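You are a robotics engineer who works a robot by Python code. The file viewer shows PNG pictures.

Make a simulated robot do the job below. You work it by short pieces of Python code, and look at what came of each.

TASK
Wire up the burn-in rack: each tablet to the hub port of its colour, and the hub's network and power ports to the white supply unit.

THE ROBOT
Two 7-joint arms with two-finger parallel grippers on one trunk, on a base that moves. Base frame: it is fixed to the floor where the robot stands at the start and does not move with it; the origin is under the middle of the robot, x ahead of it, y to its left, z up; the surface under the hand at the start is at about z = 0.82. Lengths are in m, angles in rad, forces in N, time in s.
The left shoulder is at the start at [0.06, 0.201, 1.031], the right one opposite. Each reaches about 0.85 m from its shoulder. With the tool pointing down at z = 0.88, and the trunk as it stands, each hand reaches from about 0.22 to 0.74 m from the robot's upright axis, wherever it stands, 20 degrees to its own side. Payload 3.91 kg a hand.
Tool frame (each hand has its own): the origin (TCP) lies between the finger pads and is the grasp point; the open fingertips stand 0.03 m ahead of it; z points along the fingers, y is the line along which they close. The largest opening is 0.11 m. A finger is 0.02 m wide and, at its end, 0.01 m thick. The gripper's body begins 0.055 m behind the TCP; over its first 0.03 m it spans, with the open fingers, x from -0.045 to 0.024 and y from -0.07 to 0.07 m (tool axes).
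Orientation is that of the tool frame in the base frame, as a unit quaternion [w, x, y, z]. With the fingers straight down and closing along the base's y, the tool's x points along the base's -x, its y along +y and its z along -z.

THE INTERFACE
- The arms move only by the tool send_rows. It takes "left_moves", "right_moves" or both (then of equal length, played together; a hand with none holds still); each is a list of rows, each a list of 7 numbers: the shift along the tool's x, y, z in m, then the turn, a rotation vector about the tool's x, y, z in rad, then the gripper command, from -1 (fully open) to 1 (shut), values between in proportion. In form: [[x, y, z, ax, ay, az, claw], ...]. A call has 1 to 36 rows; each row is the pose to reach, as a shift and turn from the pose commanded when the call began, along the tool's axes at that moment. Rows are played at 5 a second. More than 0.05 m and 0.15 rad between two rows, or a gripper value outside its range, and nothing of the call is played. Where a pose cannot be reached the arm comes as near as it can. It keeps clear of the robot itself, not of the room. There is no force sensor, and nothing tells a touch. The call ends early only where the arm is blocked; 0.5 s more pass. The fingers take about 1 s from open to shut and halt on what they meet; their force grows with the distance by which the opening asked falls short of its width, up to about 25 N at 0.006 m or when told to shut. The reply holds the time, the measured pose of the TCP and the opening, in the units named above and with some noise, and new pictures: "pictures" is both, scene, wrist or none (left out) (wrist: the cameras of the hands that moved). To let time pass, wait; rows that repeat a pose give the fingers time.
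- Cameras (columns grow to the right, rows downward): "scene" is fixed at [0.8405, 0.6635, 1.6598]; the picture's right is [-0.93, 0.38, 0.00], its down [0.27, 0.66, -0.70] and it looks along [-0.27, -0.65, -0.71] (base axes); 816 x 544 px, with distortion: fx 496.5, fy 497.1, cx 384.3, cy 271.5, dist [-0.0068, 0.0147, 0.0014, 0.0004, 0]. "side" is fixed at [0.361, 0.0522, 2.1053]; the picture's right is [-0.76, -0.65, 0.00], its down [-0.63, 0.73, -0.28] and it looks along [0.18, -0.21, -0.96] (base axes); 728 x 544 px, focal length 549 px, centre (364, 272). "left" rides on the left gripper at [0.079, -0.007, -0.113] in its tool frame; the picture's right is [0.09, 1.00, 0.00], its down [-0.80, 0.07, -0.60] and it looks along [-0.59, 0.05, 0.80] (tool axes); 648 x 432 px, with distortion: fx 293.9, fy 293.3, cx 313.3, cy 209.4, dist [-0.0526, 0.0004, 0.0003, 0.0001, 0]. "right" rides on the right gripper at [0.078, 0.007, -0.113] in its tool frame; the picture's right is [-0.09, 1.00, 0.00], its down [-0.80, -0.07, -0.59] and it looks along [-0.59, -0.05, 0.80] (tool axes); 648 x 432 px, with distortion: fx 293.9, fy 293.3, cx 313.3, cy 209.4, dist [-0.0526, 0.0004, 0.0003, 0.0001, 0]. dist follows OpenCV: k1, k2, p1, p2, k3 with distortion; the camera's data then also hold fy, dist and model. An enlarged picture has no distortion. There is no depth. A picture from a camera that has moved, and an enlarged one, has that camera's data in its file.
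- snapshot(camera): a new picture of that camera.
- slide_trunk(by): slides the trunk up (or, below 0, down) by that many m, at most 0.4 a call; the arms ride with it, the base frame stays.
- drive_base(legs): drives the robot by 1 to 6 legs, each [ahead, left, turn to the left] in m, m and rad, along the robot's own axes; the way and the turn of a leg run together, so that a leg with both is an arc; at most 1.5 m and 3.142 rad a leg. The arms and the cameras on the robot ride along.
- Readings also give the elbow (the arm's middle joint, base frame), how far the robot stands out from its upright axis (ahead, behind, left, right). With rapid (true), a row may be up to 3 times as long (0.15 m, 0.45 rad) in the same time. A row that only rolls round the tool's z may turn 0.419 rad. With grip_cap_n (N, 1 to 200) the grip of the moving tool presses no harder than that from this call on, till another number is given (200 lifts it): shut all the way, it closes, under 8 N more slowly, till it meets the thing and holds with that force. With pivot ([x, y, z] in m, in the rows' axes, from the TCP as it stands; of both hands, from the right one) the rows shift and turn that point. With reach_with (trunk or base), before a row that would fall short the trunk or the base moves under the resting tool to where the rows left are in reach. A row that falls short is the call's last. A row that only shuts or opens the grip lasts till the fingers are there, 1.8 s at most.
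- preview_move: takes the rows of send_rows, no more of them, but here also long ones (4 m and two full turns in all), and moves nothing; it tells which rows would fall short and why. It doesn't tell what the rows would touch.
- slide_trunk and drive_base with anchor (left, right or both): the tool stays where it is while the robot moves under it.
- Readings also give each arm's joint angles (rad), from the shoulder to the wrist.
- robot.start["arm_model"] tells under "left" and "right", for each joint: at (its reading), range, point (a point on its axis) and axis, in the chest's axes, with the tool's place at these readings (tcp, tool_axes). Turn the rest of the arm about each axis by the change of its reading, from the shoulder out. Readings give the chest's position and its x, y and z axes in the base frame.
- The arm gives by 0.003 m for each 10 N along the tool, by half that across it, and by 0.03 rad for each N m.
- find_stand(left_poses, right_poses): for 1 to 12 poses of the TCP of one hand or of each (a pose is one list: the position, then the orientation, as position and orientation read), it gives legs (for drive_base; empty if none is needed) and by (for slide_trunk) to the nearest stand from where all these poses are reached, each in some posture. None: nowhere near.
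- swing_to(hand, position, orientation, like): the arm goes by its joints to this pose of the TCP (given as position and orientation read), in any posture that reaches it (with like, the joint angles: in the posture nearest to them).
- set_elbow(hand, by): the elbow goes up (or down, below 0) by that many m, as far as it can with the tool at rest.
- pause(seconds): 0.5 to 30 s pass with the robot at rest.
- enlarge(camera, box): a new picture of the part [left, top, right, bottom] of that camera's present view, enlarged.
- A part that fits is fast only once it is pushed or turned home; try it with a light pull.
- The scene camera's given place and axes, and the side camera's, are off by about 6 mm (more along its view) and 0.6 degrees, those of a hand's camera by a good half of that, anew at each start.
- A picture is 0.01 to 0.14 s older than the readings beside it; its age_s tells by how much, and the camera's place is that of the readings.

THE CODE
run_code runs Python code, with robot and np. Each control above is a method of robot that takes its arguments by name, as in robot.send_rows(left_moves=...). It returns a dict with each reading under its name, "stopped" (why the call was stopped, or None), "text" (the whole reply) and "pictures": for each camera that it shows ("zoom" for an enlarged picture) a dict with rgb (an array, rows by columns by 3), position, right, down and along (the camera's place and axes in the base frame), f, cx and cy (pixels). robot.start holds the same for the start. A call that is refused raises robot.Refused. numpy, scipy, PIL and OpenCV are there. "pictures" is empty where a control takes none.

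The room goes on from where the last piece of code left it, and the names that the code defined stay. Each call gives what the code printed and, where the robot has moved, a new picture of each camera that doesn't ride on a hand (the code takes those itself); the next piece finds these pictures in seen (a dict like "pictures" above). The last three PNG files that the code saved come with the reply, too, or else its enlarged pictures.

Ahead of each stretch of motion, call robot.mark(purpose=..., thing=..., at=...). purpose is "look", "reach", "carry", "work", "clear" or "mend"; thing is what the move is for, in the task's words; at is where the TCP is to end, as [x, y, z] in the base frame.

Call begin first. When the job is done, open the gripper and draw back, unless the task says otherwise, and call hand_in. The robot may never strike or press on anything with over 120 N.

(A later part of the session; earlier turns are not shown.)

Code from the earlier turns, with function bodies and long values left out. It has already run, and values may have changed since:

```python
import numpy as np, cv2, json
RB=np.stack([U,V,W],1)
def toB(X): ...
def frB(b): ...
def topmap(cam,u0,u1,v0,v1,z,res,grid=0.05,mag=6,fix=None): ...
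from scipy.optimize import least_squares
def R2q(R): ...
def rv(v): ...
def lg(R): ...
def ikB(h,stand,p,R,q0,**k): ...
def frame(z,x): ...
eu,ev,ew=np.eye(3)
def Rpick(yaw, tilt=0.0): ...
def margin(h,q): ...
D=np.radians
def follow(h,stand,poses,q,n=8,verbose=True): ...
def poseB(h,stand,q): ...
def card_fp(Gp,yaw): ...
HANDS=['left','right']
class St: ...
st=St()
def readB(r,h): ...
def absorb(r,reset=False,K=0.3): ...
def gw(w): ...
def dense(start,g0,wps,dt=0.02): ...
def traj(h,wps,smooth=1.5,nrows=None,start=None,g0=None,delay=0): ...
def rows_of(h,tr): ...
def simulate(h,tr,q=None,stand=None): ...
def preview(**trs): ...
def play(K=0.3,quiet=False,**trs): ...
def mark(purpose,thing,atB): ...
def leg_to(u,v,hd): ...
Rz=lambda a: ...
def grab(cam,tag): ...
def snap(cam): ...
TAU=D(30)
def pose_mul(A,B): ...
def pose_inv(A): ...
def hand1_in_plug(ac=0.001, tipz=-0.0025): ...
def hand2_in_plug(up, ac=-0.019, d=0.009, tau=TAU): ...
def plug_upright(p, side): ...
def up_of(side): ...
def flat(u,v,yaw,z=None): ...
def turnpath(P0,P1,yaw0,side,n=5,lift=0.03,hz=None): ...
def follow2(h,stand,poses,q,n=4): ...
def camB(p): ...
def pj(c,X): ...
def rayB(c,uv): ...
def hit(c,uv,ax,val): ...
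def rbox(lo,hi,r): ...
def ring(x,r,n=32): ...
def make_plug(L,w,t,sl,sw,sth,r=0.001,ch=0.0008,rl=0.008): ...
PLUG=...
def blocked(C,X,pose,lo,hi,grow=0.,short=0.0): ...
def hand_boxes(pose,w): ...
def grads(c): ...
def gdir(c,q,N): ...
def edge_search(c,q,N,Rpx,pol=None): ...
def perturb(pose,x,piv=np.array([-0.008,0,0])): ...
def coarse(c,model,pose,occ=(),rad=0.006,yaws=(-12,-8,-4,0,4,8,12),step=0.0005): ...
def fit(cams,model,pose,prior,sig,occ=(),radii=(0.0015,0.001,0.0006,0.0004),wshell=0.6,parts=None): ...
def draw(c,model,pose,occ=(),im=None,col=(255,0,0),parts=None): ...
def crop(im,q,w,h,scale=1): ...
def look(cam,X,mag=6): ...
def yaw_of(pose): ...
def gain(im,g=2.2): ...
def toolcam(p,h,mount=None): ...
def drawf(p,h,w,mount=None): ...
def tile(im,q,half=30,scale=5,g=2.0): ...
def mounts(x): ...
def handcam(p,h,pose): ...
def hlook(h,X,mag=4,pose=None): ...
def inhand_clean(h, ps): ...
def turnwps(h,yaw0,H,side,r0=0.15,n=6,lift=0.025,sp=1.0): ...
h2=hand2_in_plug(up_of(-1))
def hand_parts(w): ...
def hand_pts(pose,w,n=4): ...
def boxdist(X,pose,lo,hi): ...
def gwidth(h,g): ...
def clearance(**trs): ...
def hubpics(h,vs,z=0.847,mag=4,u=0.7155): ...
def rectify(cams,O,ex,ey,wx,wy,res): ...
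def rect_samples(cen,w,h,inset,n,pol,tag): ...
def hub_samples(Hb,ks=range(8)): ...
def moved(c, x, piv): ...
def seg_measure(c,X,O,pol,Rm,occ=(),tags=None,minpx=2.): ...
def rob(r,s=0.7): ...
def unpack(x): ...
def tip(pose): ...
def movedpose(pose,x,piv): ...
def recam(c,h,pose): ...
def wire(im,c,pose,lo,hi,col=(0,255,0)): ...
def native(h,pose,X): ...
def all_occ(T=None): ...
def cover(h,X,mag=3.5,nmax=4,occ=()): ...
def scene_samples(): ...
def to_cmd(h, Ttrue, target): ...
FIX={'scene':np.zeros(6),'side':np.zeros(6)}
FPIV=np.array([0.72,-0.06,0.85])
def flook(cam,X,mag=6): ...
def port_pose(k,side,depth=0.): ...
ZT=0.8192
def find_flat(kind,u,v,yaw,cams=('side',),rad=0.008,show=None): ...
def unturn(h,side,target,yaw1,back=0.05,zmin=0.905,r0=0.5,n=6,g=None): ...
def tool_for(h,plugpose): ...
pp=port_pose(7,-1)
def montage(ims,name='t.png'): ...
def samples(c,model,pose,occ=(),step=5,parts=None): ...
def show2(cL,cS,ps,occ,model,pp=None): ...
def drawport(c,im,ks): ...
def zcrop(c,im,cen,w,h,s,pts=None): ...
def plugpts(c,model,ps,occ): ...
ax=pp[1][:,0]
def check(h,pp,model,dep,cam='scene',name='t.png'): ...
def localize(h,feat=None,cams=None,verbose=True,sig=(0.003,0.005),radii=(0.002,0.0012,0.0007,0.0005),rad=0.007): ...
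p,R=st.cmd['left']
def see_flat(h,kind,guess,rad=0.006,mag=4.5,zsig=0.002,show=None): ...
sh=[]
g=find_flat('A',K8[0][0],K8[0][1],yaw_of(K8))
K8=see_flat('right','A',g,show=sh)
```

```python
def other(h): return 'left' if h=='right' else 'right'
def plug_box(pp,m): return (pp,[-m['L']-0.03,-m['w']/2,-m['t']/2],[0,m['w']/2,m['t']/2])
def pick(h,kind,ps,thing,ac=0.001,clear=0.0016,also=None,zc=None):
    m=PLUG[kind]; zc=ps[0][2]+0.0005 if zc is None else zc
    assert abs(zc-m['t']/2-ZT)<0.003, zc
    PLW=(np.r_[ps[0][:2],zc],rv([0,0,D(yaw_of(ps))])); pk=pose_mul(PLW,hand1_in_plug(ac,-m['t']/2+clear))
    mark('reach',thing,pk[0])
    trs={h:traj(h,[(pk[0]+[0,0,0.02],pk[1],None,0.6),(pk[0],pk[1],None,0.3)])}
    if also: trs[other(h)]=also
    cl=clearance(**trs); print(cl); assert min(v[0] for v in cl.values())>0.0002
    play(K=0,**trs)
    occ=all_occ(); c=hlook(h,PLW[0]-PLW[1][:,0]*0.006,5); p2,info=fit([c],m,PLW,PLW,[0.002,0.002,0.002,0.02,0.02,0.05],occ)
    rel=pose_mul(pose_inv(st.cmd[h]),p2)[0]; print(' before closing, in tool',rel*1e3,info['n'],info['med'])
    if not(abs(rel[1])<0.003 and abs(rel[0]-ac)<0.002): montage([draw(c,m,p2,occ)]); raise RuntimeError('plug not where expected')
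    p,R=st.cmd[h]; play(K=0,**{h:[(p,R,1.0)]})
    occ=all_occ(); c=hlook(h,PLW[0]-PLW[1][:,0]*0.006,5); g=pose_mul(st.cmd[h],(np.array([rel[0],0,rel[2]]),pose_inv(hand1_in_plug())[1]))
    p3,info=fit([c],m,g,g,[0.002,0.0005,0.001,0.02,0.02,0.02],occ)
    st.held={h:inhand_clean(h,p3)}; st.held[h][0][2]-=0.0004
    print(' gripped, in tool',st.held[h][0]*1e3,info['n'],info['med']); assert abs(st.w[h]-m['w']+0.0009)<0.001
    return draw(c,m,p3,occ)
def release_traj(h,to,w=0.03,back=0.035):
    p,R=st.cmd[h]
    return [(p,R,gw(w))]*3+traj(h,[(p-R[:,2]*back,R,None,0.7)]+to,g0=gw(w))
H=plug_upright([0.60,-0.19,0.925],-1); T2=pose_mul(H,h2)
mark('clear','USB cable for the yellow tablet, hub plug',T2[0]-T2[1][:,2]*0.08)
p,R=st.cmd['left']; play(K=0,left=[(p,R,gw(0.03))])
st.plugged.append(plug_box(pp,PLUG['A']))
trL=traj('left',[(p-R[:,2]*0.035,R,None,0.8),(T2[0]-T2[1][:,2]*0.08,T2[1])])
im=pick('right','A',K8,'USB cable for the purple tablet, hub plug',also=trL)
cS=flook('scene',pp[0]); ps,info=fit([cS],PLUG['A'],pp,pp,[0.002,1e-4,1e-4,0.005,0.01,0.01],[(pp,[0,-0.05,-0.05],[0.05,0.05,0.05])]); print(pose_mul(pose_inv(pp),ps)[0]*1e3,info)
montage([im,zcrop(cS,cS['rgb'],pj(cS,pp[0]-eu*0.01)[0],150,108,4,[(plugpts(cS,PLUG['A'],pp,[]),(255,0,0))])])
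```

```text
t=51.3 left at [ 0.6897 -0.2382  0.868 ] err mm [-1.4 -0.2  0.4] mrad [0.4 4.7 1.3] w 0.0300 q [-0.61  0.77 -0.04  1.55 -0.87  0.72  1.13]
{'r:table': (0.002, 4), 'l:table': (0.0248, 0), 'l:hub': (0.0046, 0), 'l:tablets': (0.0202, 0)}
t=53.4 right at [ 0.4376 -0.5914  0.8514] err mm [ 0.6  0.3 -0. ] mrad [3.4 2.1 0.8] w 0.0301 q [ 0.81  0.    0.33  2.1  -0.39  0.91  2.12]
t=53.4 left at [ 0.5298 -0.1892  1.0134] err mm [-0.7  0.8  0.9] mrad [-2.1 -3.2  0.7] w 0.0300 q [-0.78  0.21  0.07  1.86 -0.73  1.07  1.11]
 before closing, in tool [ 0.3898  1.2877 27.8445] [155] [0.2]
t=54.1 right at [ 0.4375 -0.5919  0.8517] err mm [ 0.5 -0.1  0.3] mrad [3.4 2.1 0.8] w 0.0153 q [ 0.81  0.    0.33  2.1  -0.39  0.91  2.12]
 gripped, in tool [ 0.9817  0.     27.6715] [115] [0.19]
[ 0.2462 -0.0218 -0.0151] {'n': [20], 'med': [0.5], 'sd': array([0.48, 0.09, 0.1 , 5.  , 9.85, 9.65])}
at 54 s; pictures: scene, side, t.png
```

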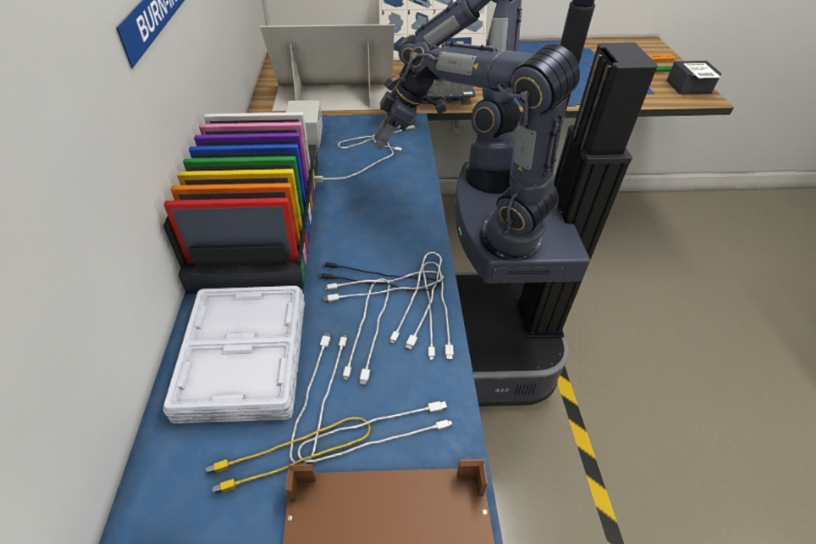

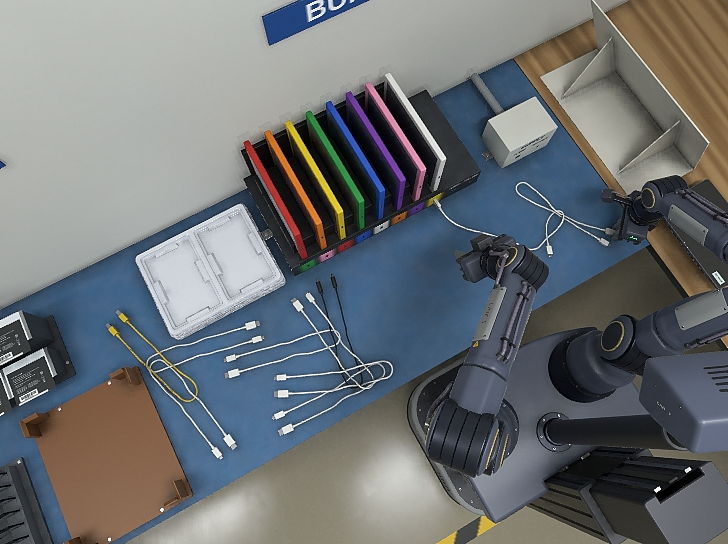

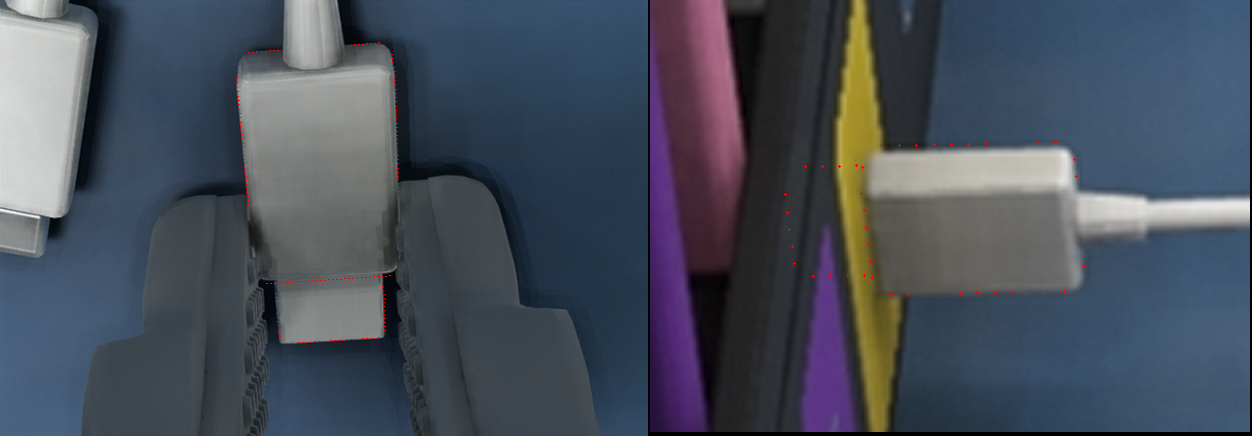

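```python
def present(h,kind,yaw0,H,side,thing,r0=0.15,h2p=None,lift=0.025,via=None,g2=0.03,dry=False):
    o=other(h); h2p=h2p or hand2_in_plug(up_of(side)); T2=pose_mul(H,h2p)
    tr1=traj(h,turnwps(h,D(yaw0),H,side,r0=r0,lift=lift))
    w=[(T2[0]-T2[1][:,2]*0.07,T2[1],gw(g2)),(T2[0]-T2[1][:,2]*0.035,T2[1],gw(g2),0.6)]
    if np.linalg.norm(st.cmd[o][0]-w[0][0])<0.02: w=w[1:]
    tr2=traj(o,(via or [])+w); tr2=traj(o,(via or [])+w,delay=max(0,len(tr1)+1-len(tr2)))
    trs={h:tr1,o:tr2}; s1_,s2_=simulate(h,tr1),simulate(o,tr2); cl=clearance(**trs); print(h,s1_,'\n',o,s2_,'\n',cl)
    pv=preview(**trs); print(pv)
    if dry: return trs
    assert 'every row' in pv and min(v[0] for v in cl.values())>0.004
    mark('carry',thing,tr1[-1][0]); play(K=0.15,**trs)
def measure_pass(h,kind):
    o=other(h); m=PLUG[kind]; T={k:localize(k) for k in HANDS}; occ=all_occ(T); Hn=pose_mul(T[h],st.held[h])
    c1=recam(hlook(h,Hn[0]-Hn[1][:,0]*0.006,4.5),h,T[h]); c2=recam(hlook(o,Hn[0]-Hn[1][:,0]*0.008,6),o,T[o]); c2['step']=3
    ps,info=fit([c2,c1],m,Hn,Hn,[0.002,0.0005,0.002,0.01,0.04,0.01],occ)
    print(' plug',ps[0],'in picker',pose_mul(pose_inv(T[h]),ps)[0]*1e3,'mrad',np.round(lg(Hn[1].T@ps[1])*1e3),info['n'],info['med'])
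    a,b=draw(c2,m,ps,occ),draw(c1,m,ps,occ)
    for s_ in (-1,1):
        y=sorted([s_*st.w[h]/2,s_*(st.w[h]/2+0.01)]); wire(a,c2,T[h],[-0.01,y[0],0.02],[0.01,y[1],0.03])
        y=sorted([s_*st.w[o]/2,s_*(st.w[o]/2+0.01)]); wire(b,c1,T[o],[-0.01,y[0],0.02],[0.01,y[1],0.03])
    return T,(ps[0],Hn[1]),ps,[a,b]
thing='USB cable for the purple tablet, hub plug'
present('right','A',yaw_of(K8),H,-1,thing,r0=0.4)
T,Hs,psm,ims=measure_pass('right','A'); montage(ims)
```

```text
right {'rows': 26, 'err': np.float64(0.0), 'margin': np.float64(0.45), 'dq': np.float64(0.35), 'q': array([ 0.47,  0.83,  0.61,  1.81,  1.03,  0.97, -0.79])} 
 left {'rows': 27, 'err': np.float64(0.0), 'margin': np.float64(0.75), 'dq': np.float64(0.05), 'q': array([-0.74,  0.29,  0.03,  1.9 , -0.78,  0.94,  1.14])} 
 {'hands': (0.0154, 26), 'r:table': (0.0086, 0)}
every row is in reach
t=59.9 right at [ 0.6001 -0.2184  0.9261] err mm [-0.9 -0.7  1.1] mrad [1.1 1.6 3.8] w 0.0000 q [ 0.51  0.84  0.66  1.82  1.    0.94 -0.77]
t=59.9 left at [ 0.5532 -0.1888  0.9738] err mm [0.2 1.2 0.3] mrad [-0.2 -2.9  1.2] w 0.0300 q [-0.74  0.28  0.03  1.9  -0.78  0.94  1.15]
 loc left n 246 med 0.24 dx [-0.9  1.3 -0.4 -1.8 -1.1  1.1] sd [0.5  0.18 0.49]
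 loc right n 212 med 0.24 dx [-1.  -0.3  0.5  1.8  0.7  3.8] sd [0.91 0.6  0.54]
 plug [ 0.5962 -0.1907  0.9246] in picker [ 3.6407 -1.1072 27.4073] mrad [-0. -6.  4.] [1, 32] [0.08, 0.2]
at 60 s; pictures: scene, side, t.png
```

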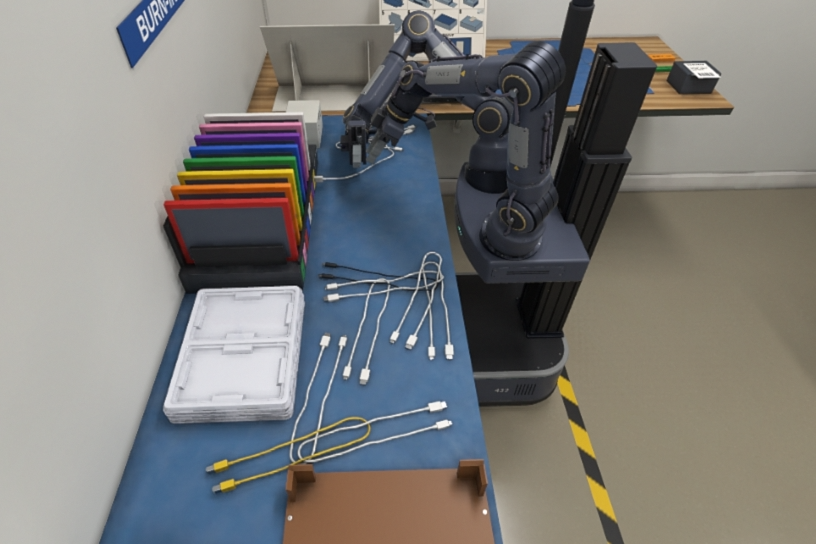

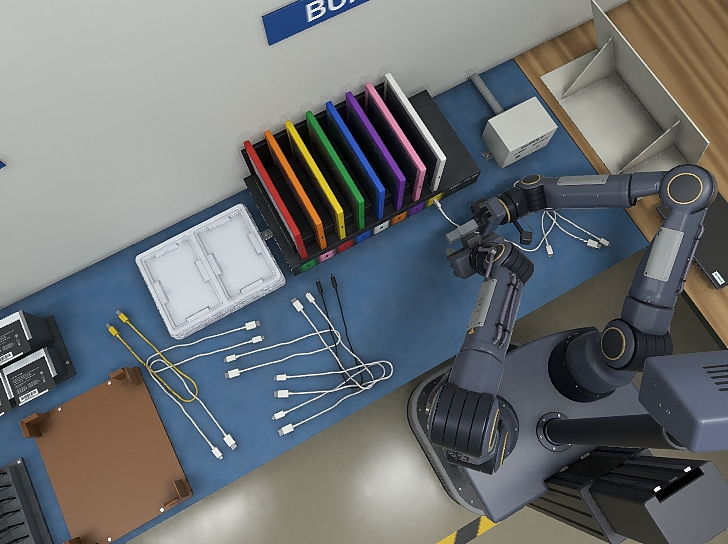

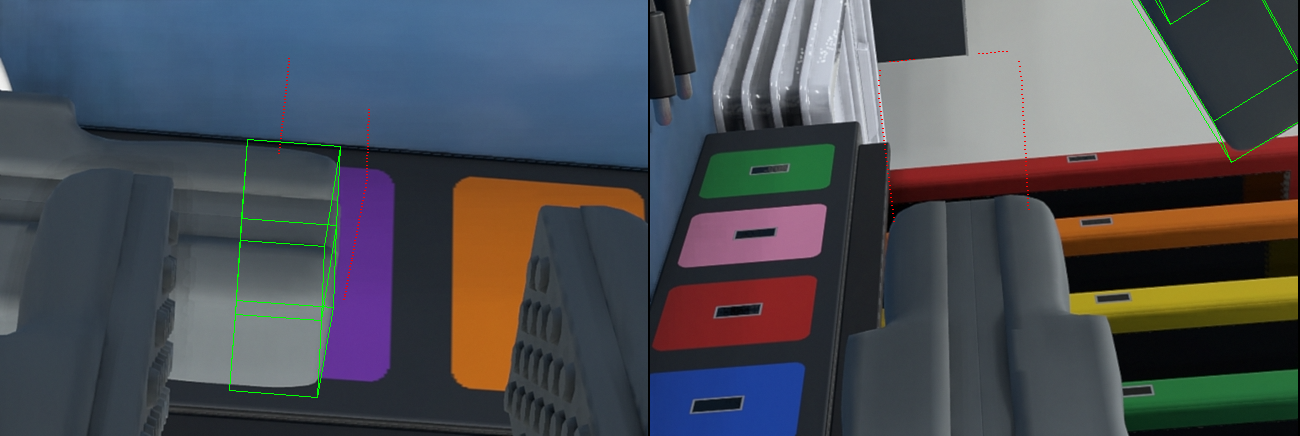

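```python
def fixp(cam,p):
    x=FIX[cam]; R=RB@rv(x[3:])@RB.T; d=dict(p); d['position']=frB(FPIV+x[:3]+rv(x[3:])@(toB(np.array(p['position']))-FPIV))
    for k in ('right','down','along'): d[k]=R@np.array(p[k])
    return d
a=topmap('side',0.36,0.74,-0.66,-0.18,ZT+0.004,0.0006,fix=fixp,mag=4)
b=flook('scene',[0.52,-0.48,0.83],6)['rgb']
montage([a,b])
print(st.log[-1][3]['text'])
```

```text
time_s: 59.9
left_position: [0.4499, -0.3732, 0.9738]
left_orientation: [0.256, 0.174, 0.95, -0.047]
left_grip_width: 0.03
left_joint angles: [-0.745, 0.279, 0.031, 1.904, -0.784, 0.941, 1.15]
left_elbow: [0.2642, -0.0564, 1.2599]
right_position: [0.4832, -0.4175, 0.9261]
right_orientation: [0.126, 0.127, 0.695, 0.696]
right_grip_width: 0.0
right_joint angles: [0.51, 0.836, 0.661, 1.815, 0.995, 0.944, -0.77]
right_elbow: [0.1751, -0.7159, 1.1017]
left joints allow a turn about the tool's z of: [4.189, -1.92]
right joints allow a turn about the tool's z of: [3.84, -3.84]
trunk travel left (down, up): [-0.375, 0.215]
robot x, y, heading: [0.0514, -0.2484, -0.361]
stands out: [0.518, 0.287, 0.323, 0.475]
chest position: [0.0544, -0.2491, 0.93]
chest axes: [[0.9356, -0.353, -0.0017], [0.353, 0.9356, 0.0005], [0.0014, -0.0011, 1.0]]
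at 60 s; pictures: t.png
```

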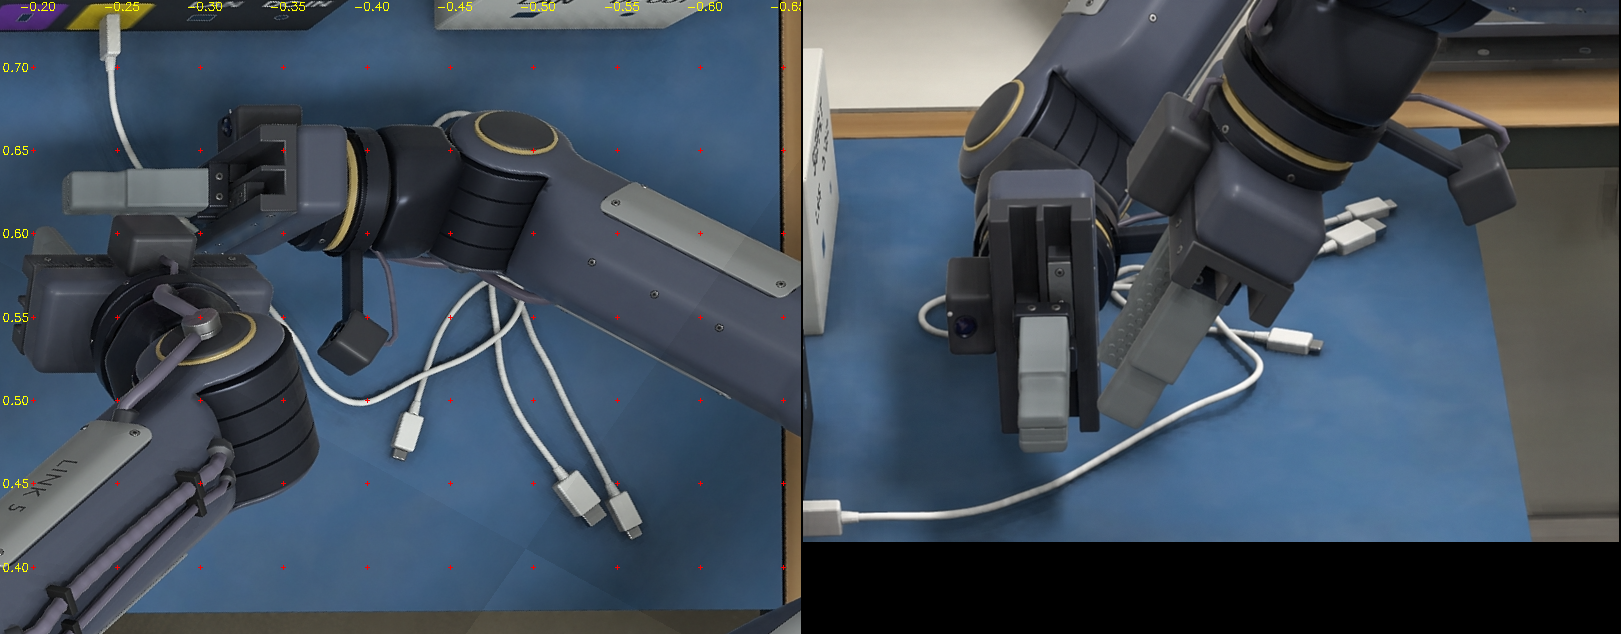

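```python
sh=[]; K8=find_flat('A',0.432,-0.533,-145,show=sh); K8C=find_flat('C',0.423,-0.559,-153,show=sh)
def pregrasp(ps,kind,ac=-0.0005,up=0.045):
    m=PLUG[kind]; pk=pose_mul(flat(ps[0][0],ps[0][1],D(yaw_of(ps)),ZT+m['t']/2),hand1_in_plug(ac,-m['t']/2+0.001)); return (pk[0]+[0,0,up],pk[1])
trR=traj('right',unturn('right',-1,pregrasp(K8,'A'),D(yaw_of(K8)),r0=0.45,back=0.03,g=gw(0.024)))
p,R=st.cmd['left']; 
print(simulate('right',trR),clearance(right=trR))
mark('mend',thing,trR[-1][0]); play(K=0.15,right=trR)
K8=see_flat('right','A',K8,show=sh); K8C=see_flat('right','C',K8C)
rel=pose_mul(pose_inv(K8),K8C); print(rel[0]*1e3,yaw_of(rel))
cs=np.array([[0.0065,0.0042,0],[0.0065,-0.0042,0],[0,0.006,0],[0,-0.006,0],[-0.022,0.006,0],[-0.022,-0.006,0]])@rel[1].T+rel[0]; print(cs*1e3)
montage(sh)
```

```text
found A [ 0.4346 -0.5326  0.8232] yaw -142.7 [40] [0.52]
 found C [ 0.4236 -0.5587  0.8227] yaw -153.2 [33] [0.22]
{'rows': 26, 'err': np.float64(0.0), 'margin': np.float64(0.51), 'dq': np.float64(0.36), 'q': array([ 0.46, -0.12,  0.22,  2.14, -0.36,  1.06,  2.42])} {'hands': (0.0152, 0)}
t=65.5 right at [ 0.4366 -0.5321  0.8961] err mm [1.6 0.2 0.9] mrad [-1.   1.7  2. ] w 0.0244 q [ 0.44 -0.11  0.2   2.13 -0.37  1.06  2.43]
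 seen A [ 0.4321 -0.5342  0.8226] yaw -142.6 tilt [0.4 0.1] [115] [0.33] z over table 0.0034
 seen C [ 0.4206 -0.5613  0.8202] yaw -153.1 tilt [-0.2  0.6] [44] [0.28] z over table 0.0010
[25.5574 14.6273 -2.501 ] -10.450019142727216
[[32.7114 17.5785 -2.5269]
 [31.1872  9.3182 -2.5936]
 [26.646  20.5275 -2.4534]
 [24.4687  8.7271 -2.5487]
 [ 5.0118 24.5176 -2.253 ]
 [ 2.8345 12.7172 -2.3482]]
at 65 s; pictures: scene, side, t.png
```

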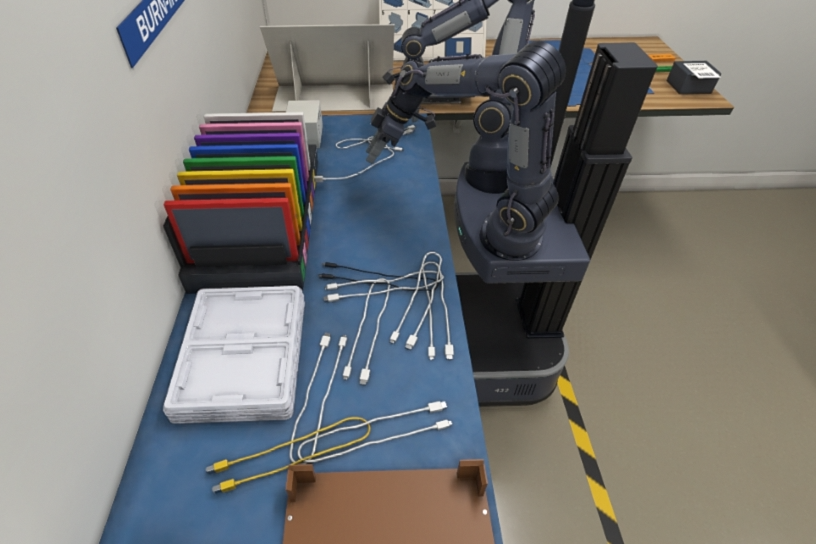

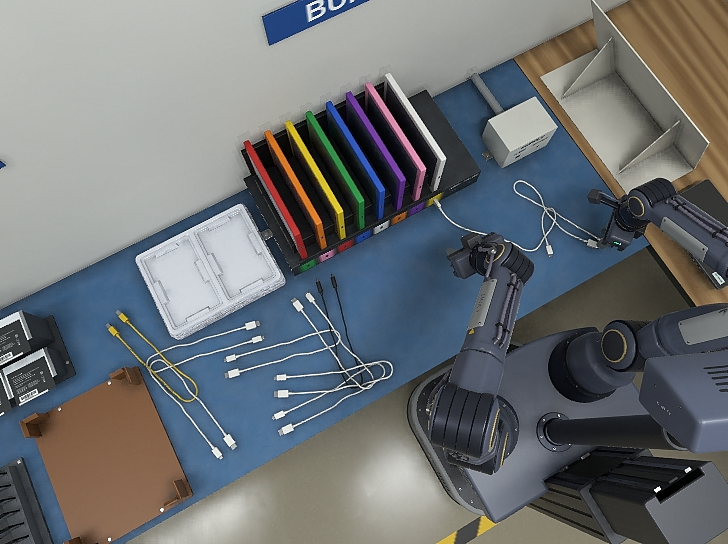

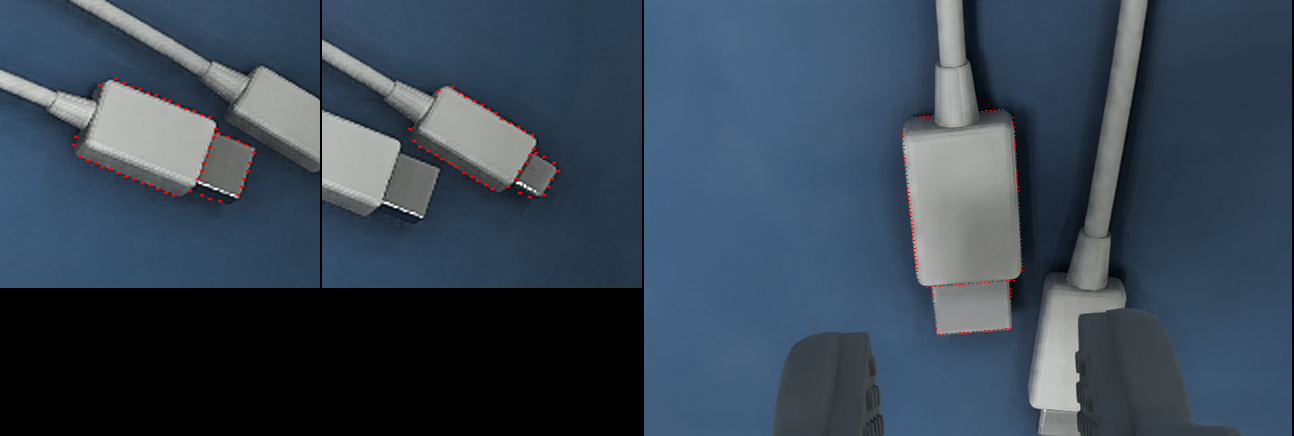

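```python
m=PLUG['A']; PLW=(np.r_[K8[0][:2],K8[0][2]+0.0005],rv([0,0,D(yaw_of(K8))]))
pk=pose_mul(PLW,hand1_in_plug(-0.0005,-0.004+0.0009)); a_,y_=PLW[1][:,0],PLW[1][:,1]
off=-y_*0.0015
trR=traj('right',[(pk[0]-a_*0.036+off+[0,0,0.018],pk[1],gw(0.021),0.7),(pk[0]-a_*0.036+off,pk[1],None,0.3),(pk[0]-a_*0.035+off,pk[1],None,0.03),(pk[0]+off,pk[1],None,0.2)],smooth=1)
print(len(trR),clearance(right=trR))
mark('mend',thing,pk[0]); play(K=0,right=trR)
occ=all_occ(); c=hlook('right',PLW[0]-a_*0.004,4.5); p2,info=fit([c],m,PLW,PLW,[0.002,0.002,0.002,0.02,0.02,0.05],occ)
print(pose_mul(pose_inv(st.cmd['right']),p2)[0]*1e3,yaw_of(p2),info); montage([draw(c,m,p2,occ)])
```

```text
10 {'r:table': (0.0006, 9)}
t=67.7 right at [ 0.4317 -0.5331  0.8496] err mm [ 0.2 -0.5 -0.4] mrad [ 2.9 -5.2 -4. ] w 0.0213 q [ 0.47 -0.04  0.17  2.22 -0.42  0.89  2.46]
[-0.5241  0.7165 26.5671] -141.01140301790494 {'n': [77], 'med': [0.18], 'sd': array([ 2.  ,  0.06,  0.4 , 19.89, 19.02,  3.3 ])}
at 68 s; pictures: scene, side, t.png
```

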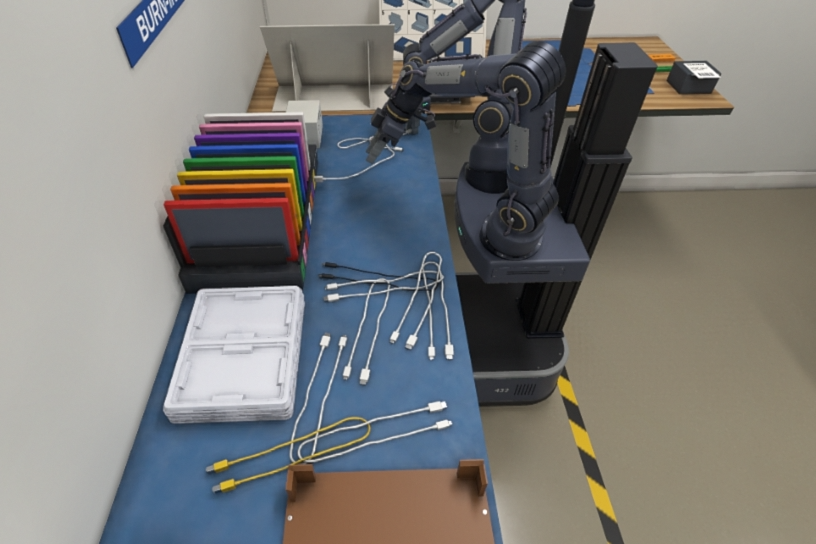

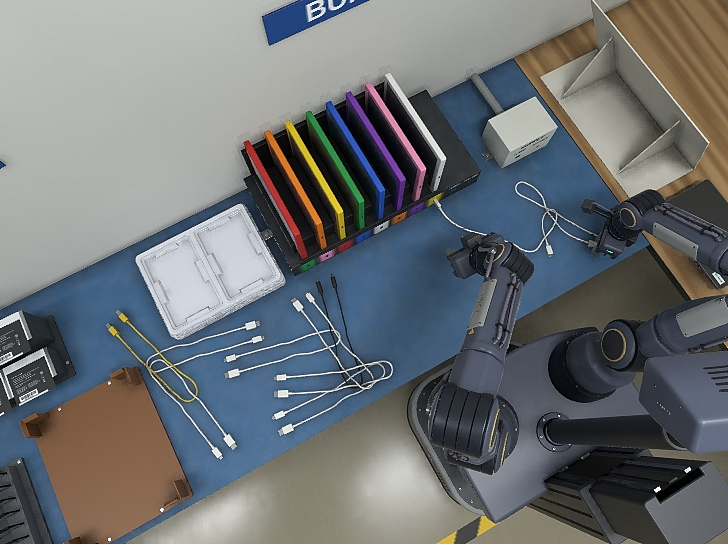

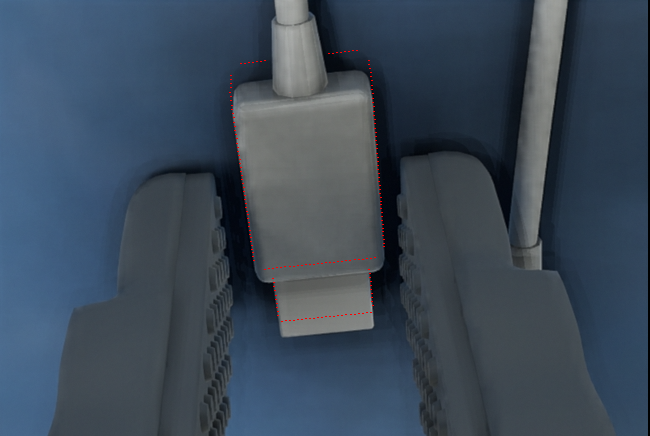

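```python
g=coarse(c,m,p2,occ,rad=0.004,yaws=(-2,0,2)); p2,info=fit([c],m,g,g,[0.002,0.002,0.001,0.02,0.02,0.05],occ)
rel=pose_mul(pose_inv(st.cmd['right']),p2)[0]; print(rel*1e3,info)
p,R=st.cmd['right']; dxx=rel[0]+0.0005
if abs(dxx)>0.0008: play(K=0,right=traj('right',[(p+R[:,0]*dxx,R,None,0.1)],smooth=0.5))
p,R=st.cmd['right']; play(K=0,right=[(p,R,1.0)])
def refit_held(h,kind,guess_rel,rad=0.002):
    m=PLUG[kind]; occ=all_occ(); g=pose_mul(st.cmd[h],(np.array(guess_rel,float),pose_inv(hand1_in_plug())[1])); c=hlook(h,g[0]-g[1][:,0]*0.006,5)
    g2=coarse(c,m,g,occ,rad=rad,yaws=(0,)); p3,info=fit([c],m,g2,g,[0.002,0.0005,0.001,0.03,0.03,0.02],occ)
    st.held={h:inhand_clean(h,p3)}; st.held[h][0][2]-=0.0004
    print(' in tool',st.held[h][0]*1e3,'mrad',np.round(lg(g[1].T@p3[1])*1e3),info['n'],info['med'],'w',st.w[h]); return draw(c,m,p3,occ)
a=refit_held('right','A',[-0.0005,0,0.027])
mark('carry',thing,H[0])
play(K=0,right=traj('right',[(p+[0,0,0.025],R,None,0.3)]))
b=refit_held('right','A',[-0.0005,0,0.027]); montage([a,b])
```

```text
[-2.9871  0.7832 26.7367] {'n': [141], 'med': [0.34], 'sd': array([ 0.16,  0.04,  0.31, 13.28,  9.51,  2.69])}
t=68.5 right at [ 0.4311 -0.5346  0.8498] err mm [ 1.5 -0.5 -0.2] mrad [ 0.2 -4.5 -4. ] w 0.0211 q [ 0.47 -0.04  0.17  2.23 -0.42  0.89  2.45]
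t=69.3 right at [ 0.431  -0.5349  0.8498] err mm [ 1.4 -0.7 -0.2] mrad [ 2.9 -5.2 -4. ] w 0.0152 q [ 0.47 -0.04  0.17  2.22 -0.42  0.89  2.45]
 in tool [-1.9523  0.     26.5434] mrad [-10. -20.  27.] [119] [0.31] w 0.0152
t=70.4 right at [ 0.4294 -0.5345  0.8752] err mm [-0.2 -0.4  0.2] mrad [ 1.9 -3.5 -4. ] w 0.0152 q [ 0.45 -0.1   0.18  2.19 -0.38  0.98  2.42]
 in tool [-1.8831  0.     26.3878] mrad [-14. -20.  24.] [114] [0.25] w 0.0152
at 70 s; pictures: scene, side, t.png
```

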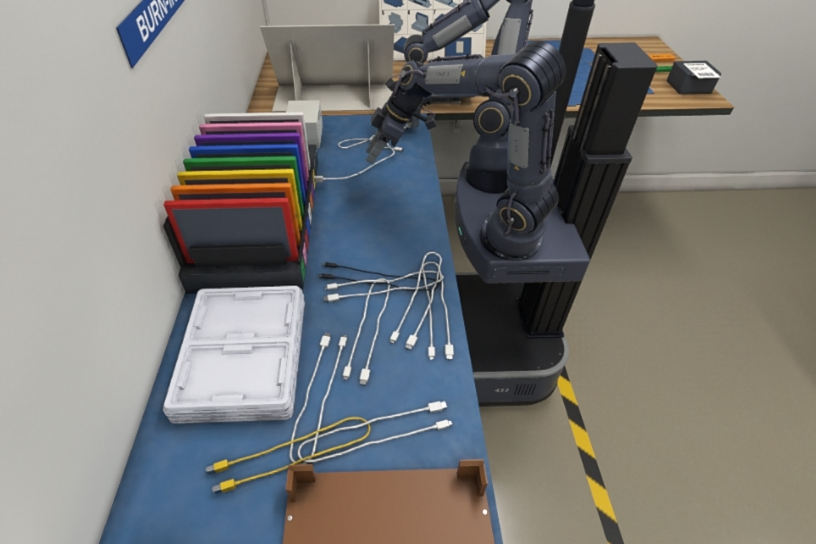

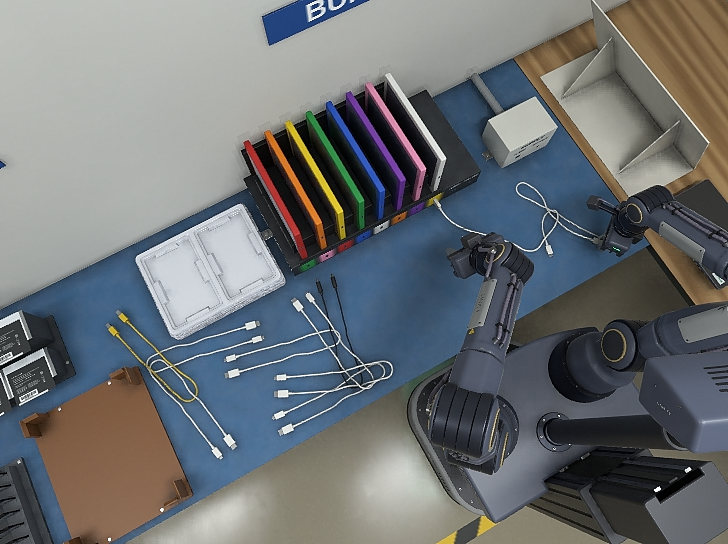

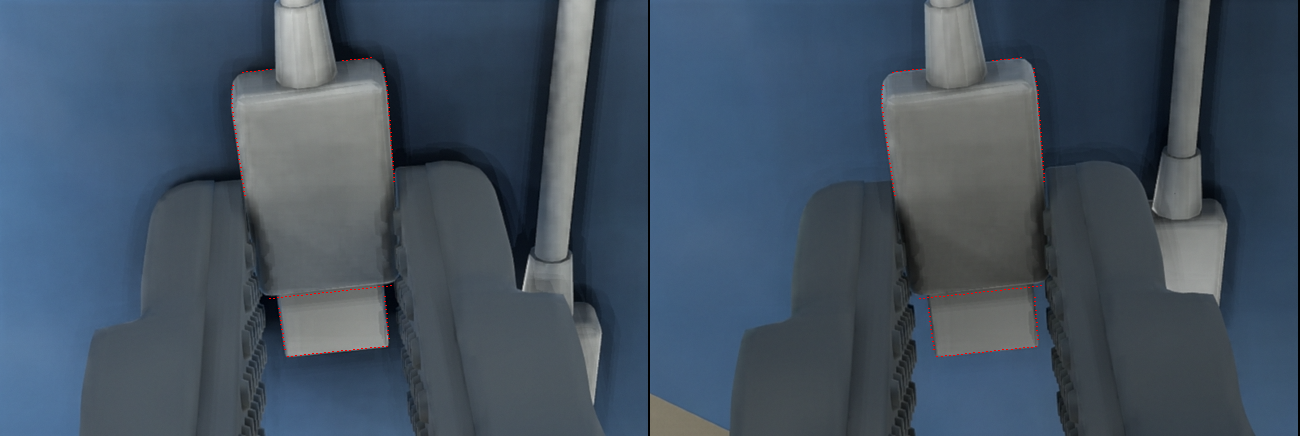

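```python
def taker(h,kind,side,margin=0.002,tau=TAU):
    m=PLUG[kind]; ae=st.held[h][0][0]-0.01; hw=m['w']/2
    ac=ae-(0.01+margin-hw*np.sin(tau))/np.cos(tau); d=(ae-ac)*np.sin(tau)+hw*np.cos(tau)-margin
    return hand2_in_plug(up_of(side),ac,d,tau)
def turnwps(h,yaw0,H,side,r0=0.15,n=6,lift=0.025,sp=0.85):
    hp=pose_inv(st.held[h]); P0=pose_mul(st.cmd[h],st.held[h])[0]; out=[]
    for s in np.linspace(0,1,n+1):
        p=P0+(H[0]-P0)*s; z0=P0[2]+lift; p[2]=z0+(H[0][2]-z0)*min(1,s*1.8)
        roll=-side*np.pi/2*np.clip((s-r0)/(1-r0),0,1)
        w=pose_mul((p,rv([0,0,yaw0*(1-s)])@rv([roll,0,0])),hp); out.append((w[0],w[1],None,0.4 if s==0 else sp))
    return out
h2=taker('right','A',-1)
present('right','A',yaw_of(K8),H,-1,thing,r0=0.4,h2p=h2,lift=0.005)
assert st.w['right']>0.01
T,Hs,psm,ims=measure_pass('right','A'); montage(ims)
```

```text
right {'rows': 29, 'err': np.float64(0.0), 'margin': np.float64(0.42), 'dq': np.float64(0.4), 'q': array([ 0.35,  0.77,  0.43,  1.82,  1.15,  1.07, -0.86])} 
 left {'rows': 30, 'err': np.float64(0.0), 'margin': np.float64(0.75), 'dq': np.float64(0.04), 'q': array([-0.75,  0.29,  0.03,  1.9 , -0.78,  0.94,  1.15])} 
 {'hands': (0.0077, 25), 'r:table': (0.0294, 0)}
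every row is in reach
t=77.0 right at [ 0.5977 -0.2156  0.9248] err mm [-0.5  0.7 -0.2] mrad [ 1.4  0.3 -0.4] w 0.0151 q [ 0.37  0.77  0.46  1.82  1.13  1.05 -0.85]
t=77.0 left at [ 0.5487 -0.1886  0.9747] err mm [-2.4  1.4  1.7] mrad [-0.2 -2.9  1.2] w 0.0300 q [-0.75  0.27  0.04  1.91 -0.78  0.95  1.15]
 loc left n 230 med 0.23 dx [-1.3  1.   0.8 -2.4 -0.3  1.6] sd [0.63 0.19 0.53]
 loc right n 146 med 0.22 dx [-0.4 -0.2  0.1 -0.1 -0.1  2.3] sd [1.23 0.84 0.69]
 plug [ 0.5998 -0.1899  0.9249] in picker [-2.1063 -0.1436 26.5376] mrad [-5. 43. 15.] [28, 65] [0.41, 0.32]
at 77 s; pictures: scene, side, t.png
```

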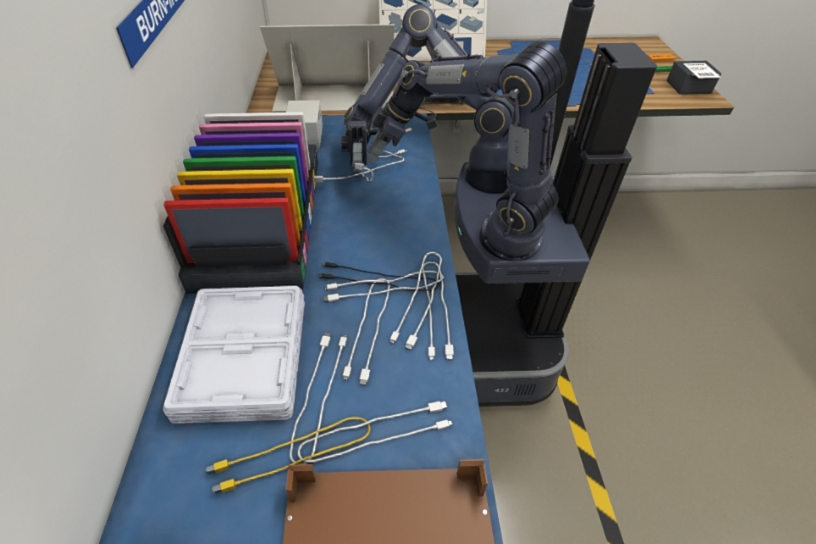

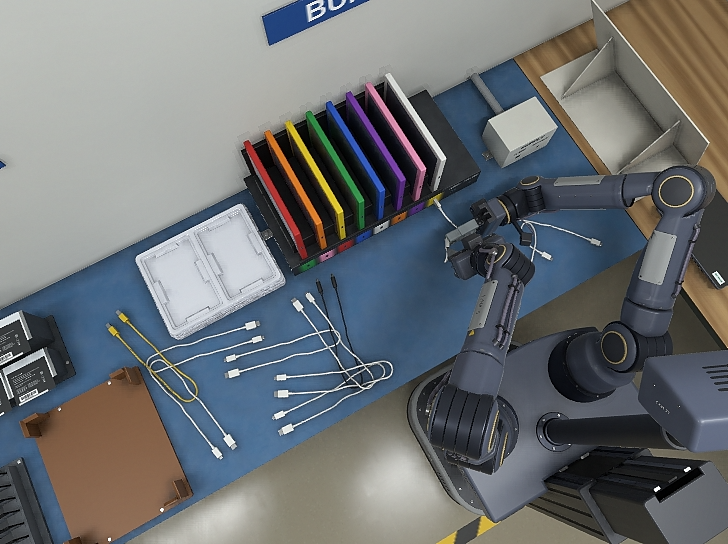

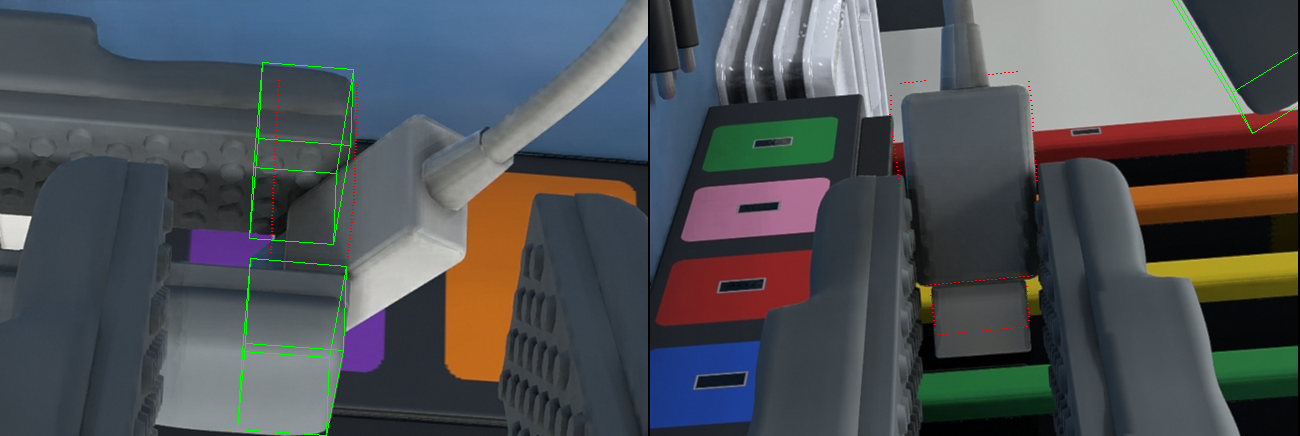

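```python
a=flook('scene',[0.55,-0.30,0.85],4.5)['rgb']; b=flook('side',[0.55,-0.35,0.85],3.5)['rgb']; montage([a,b],'t1.png')
montage([snap('left')['rgb'],snap('right')['rgb']],'t2.png')
m=PLUG['A']; occ=all_occ(T); Hn=pose_mul(T['right'],st.held['right'])
c1=recam(hlook('right',Hn[0]-eu*0.004,4.5),'right',T['right']); c2=recam(hlook('left',Hn[0]-eu*0.012+ev*0.004,5),'left',T['left'])
best=None
for ang in (-20,-26,-32,-38):
  for da in (-0.002,0,0.002):
    for dv in (-0.003,0):
      g=(Hn[0]+eu*da+ev*dv,Rz(ang)@Hn[1]); m2=dict(m,pol=0)
      ps,info=fit([c2,c1],m2,g,g,[0.003,0.0005,0.003,0.02,0.15,0.02],occ,radii=(0.002,0.0012,0.0006))
      sc=sum(n/(1+md) for n,md in zip(info['n'],info['med']))
      if best is None or sc>best[0]: best=(sc,ps,info)
ps=best[1]; print(ps[0],yaw_of(ps),best[2],pose_mul(pose_inv(T['right']),ps)[0]*1e3,lg(Hn[1].T@ps[1]))
montage([draw(c2,m,ps,occ),draw(c1,m,ps,occ)])
```

```text
[ 0.6027 -0.1895  0.9251] -30.414869928360357 {'n': [53, 100], 'med': [1.38, 0.4], 'sd': array([ 0.04,  0.04,  0.08, 11.23,  8.76,  3.21])} [-5.0184  0.0209 26.8904] [ 0.0318 -0.5331  0.0056]
at 77 s; pictures: t1.png, t2.png, t.png
```

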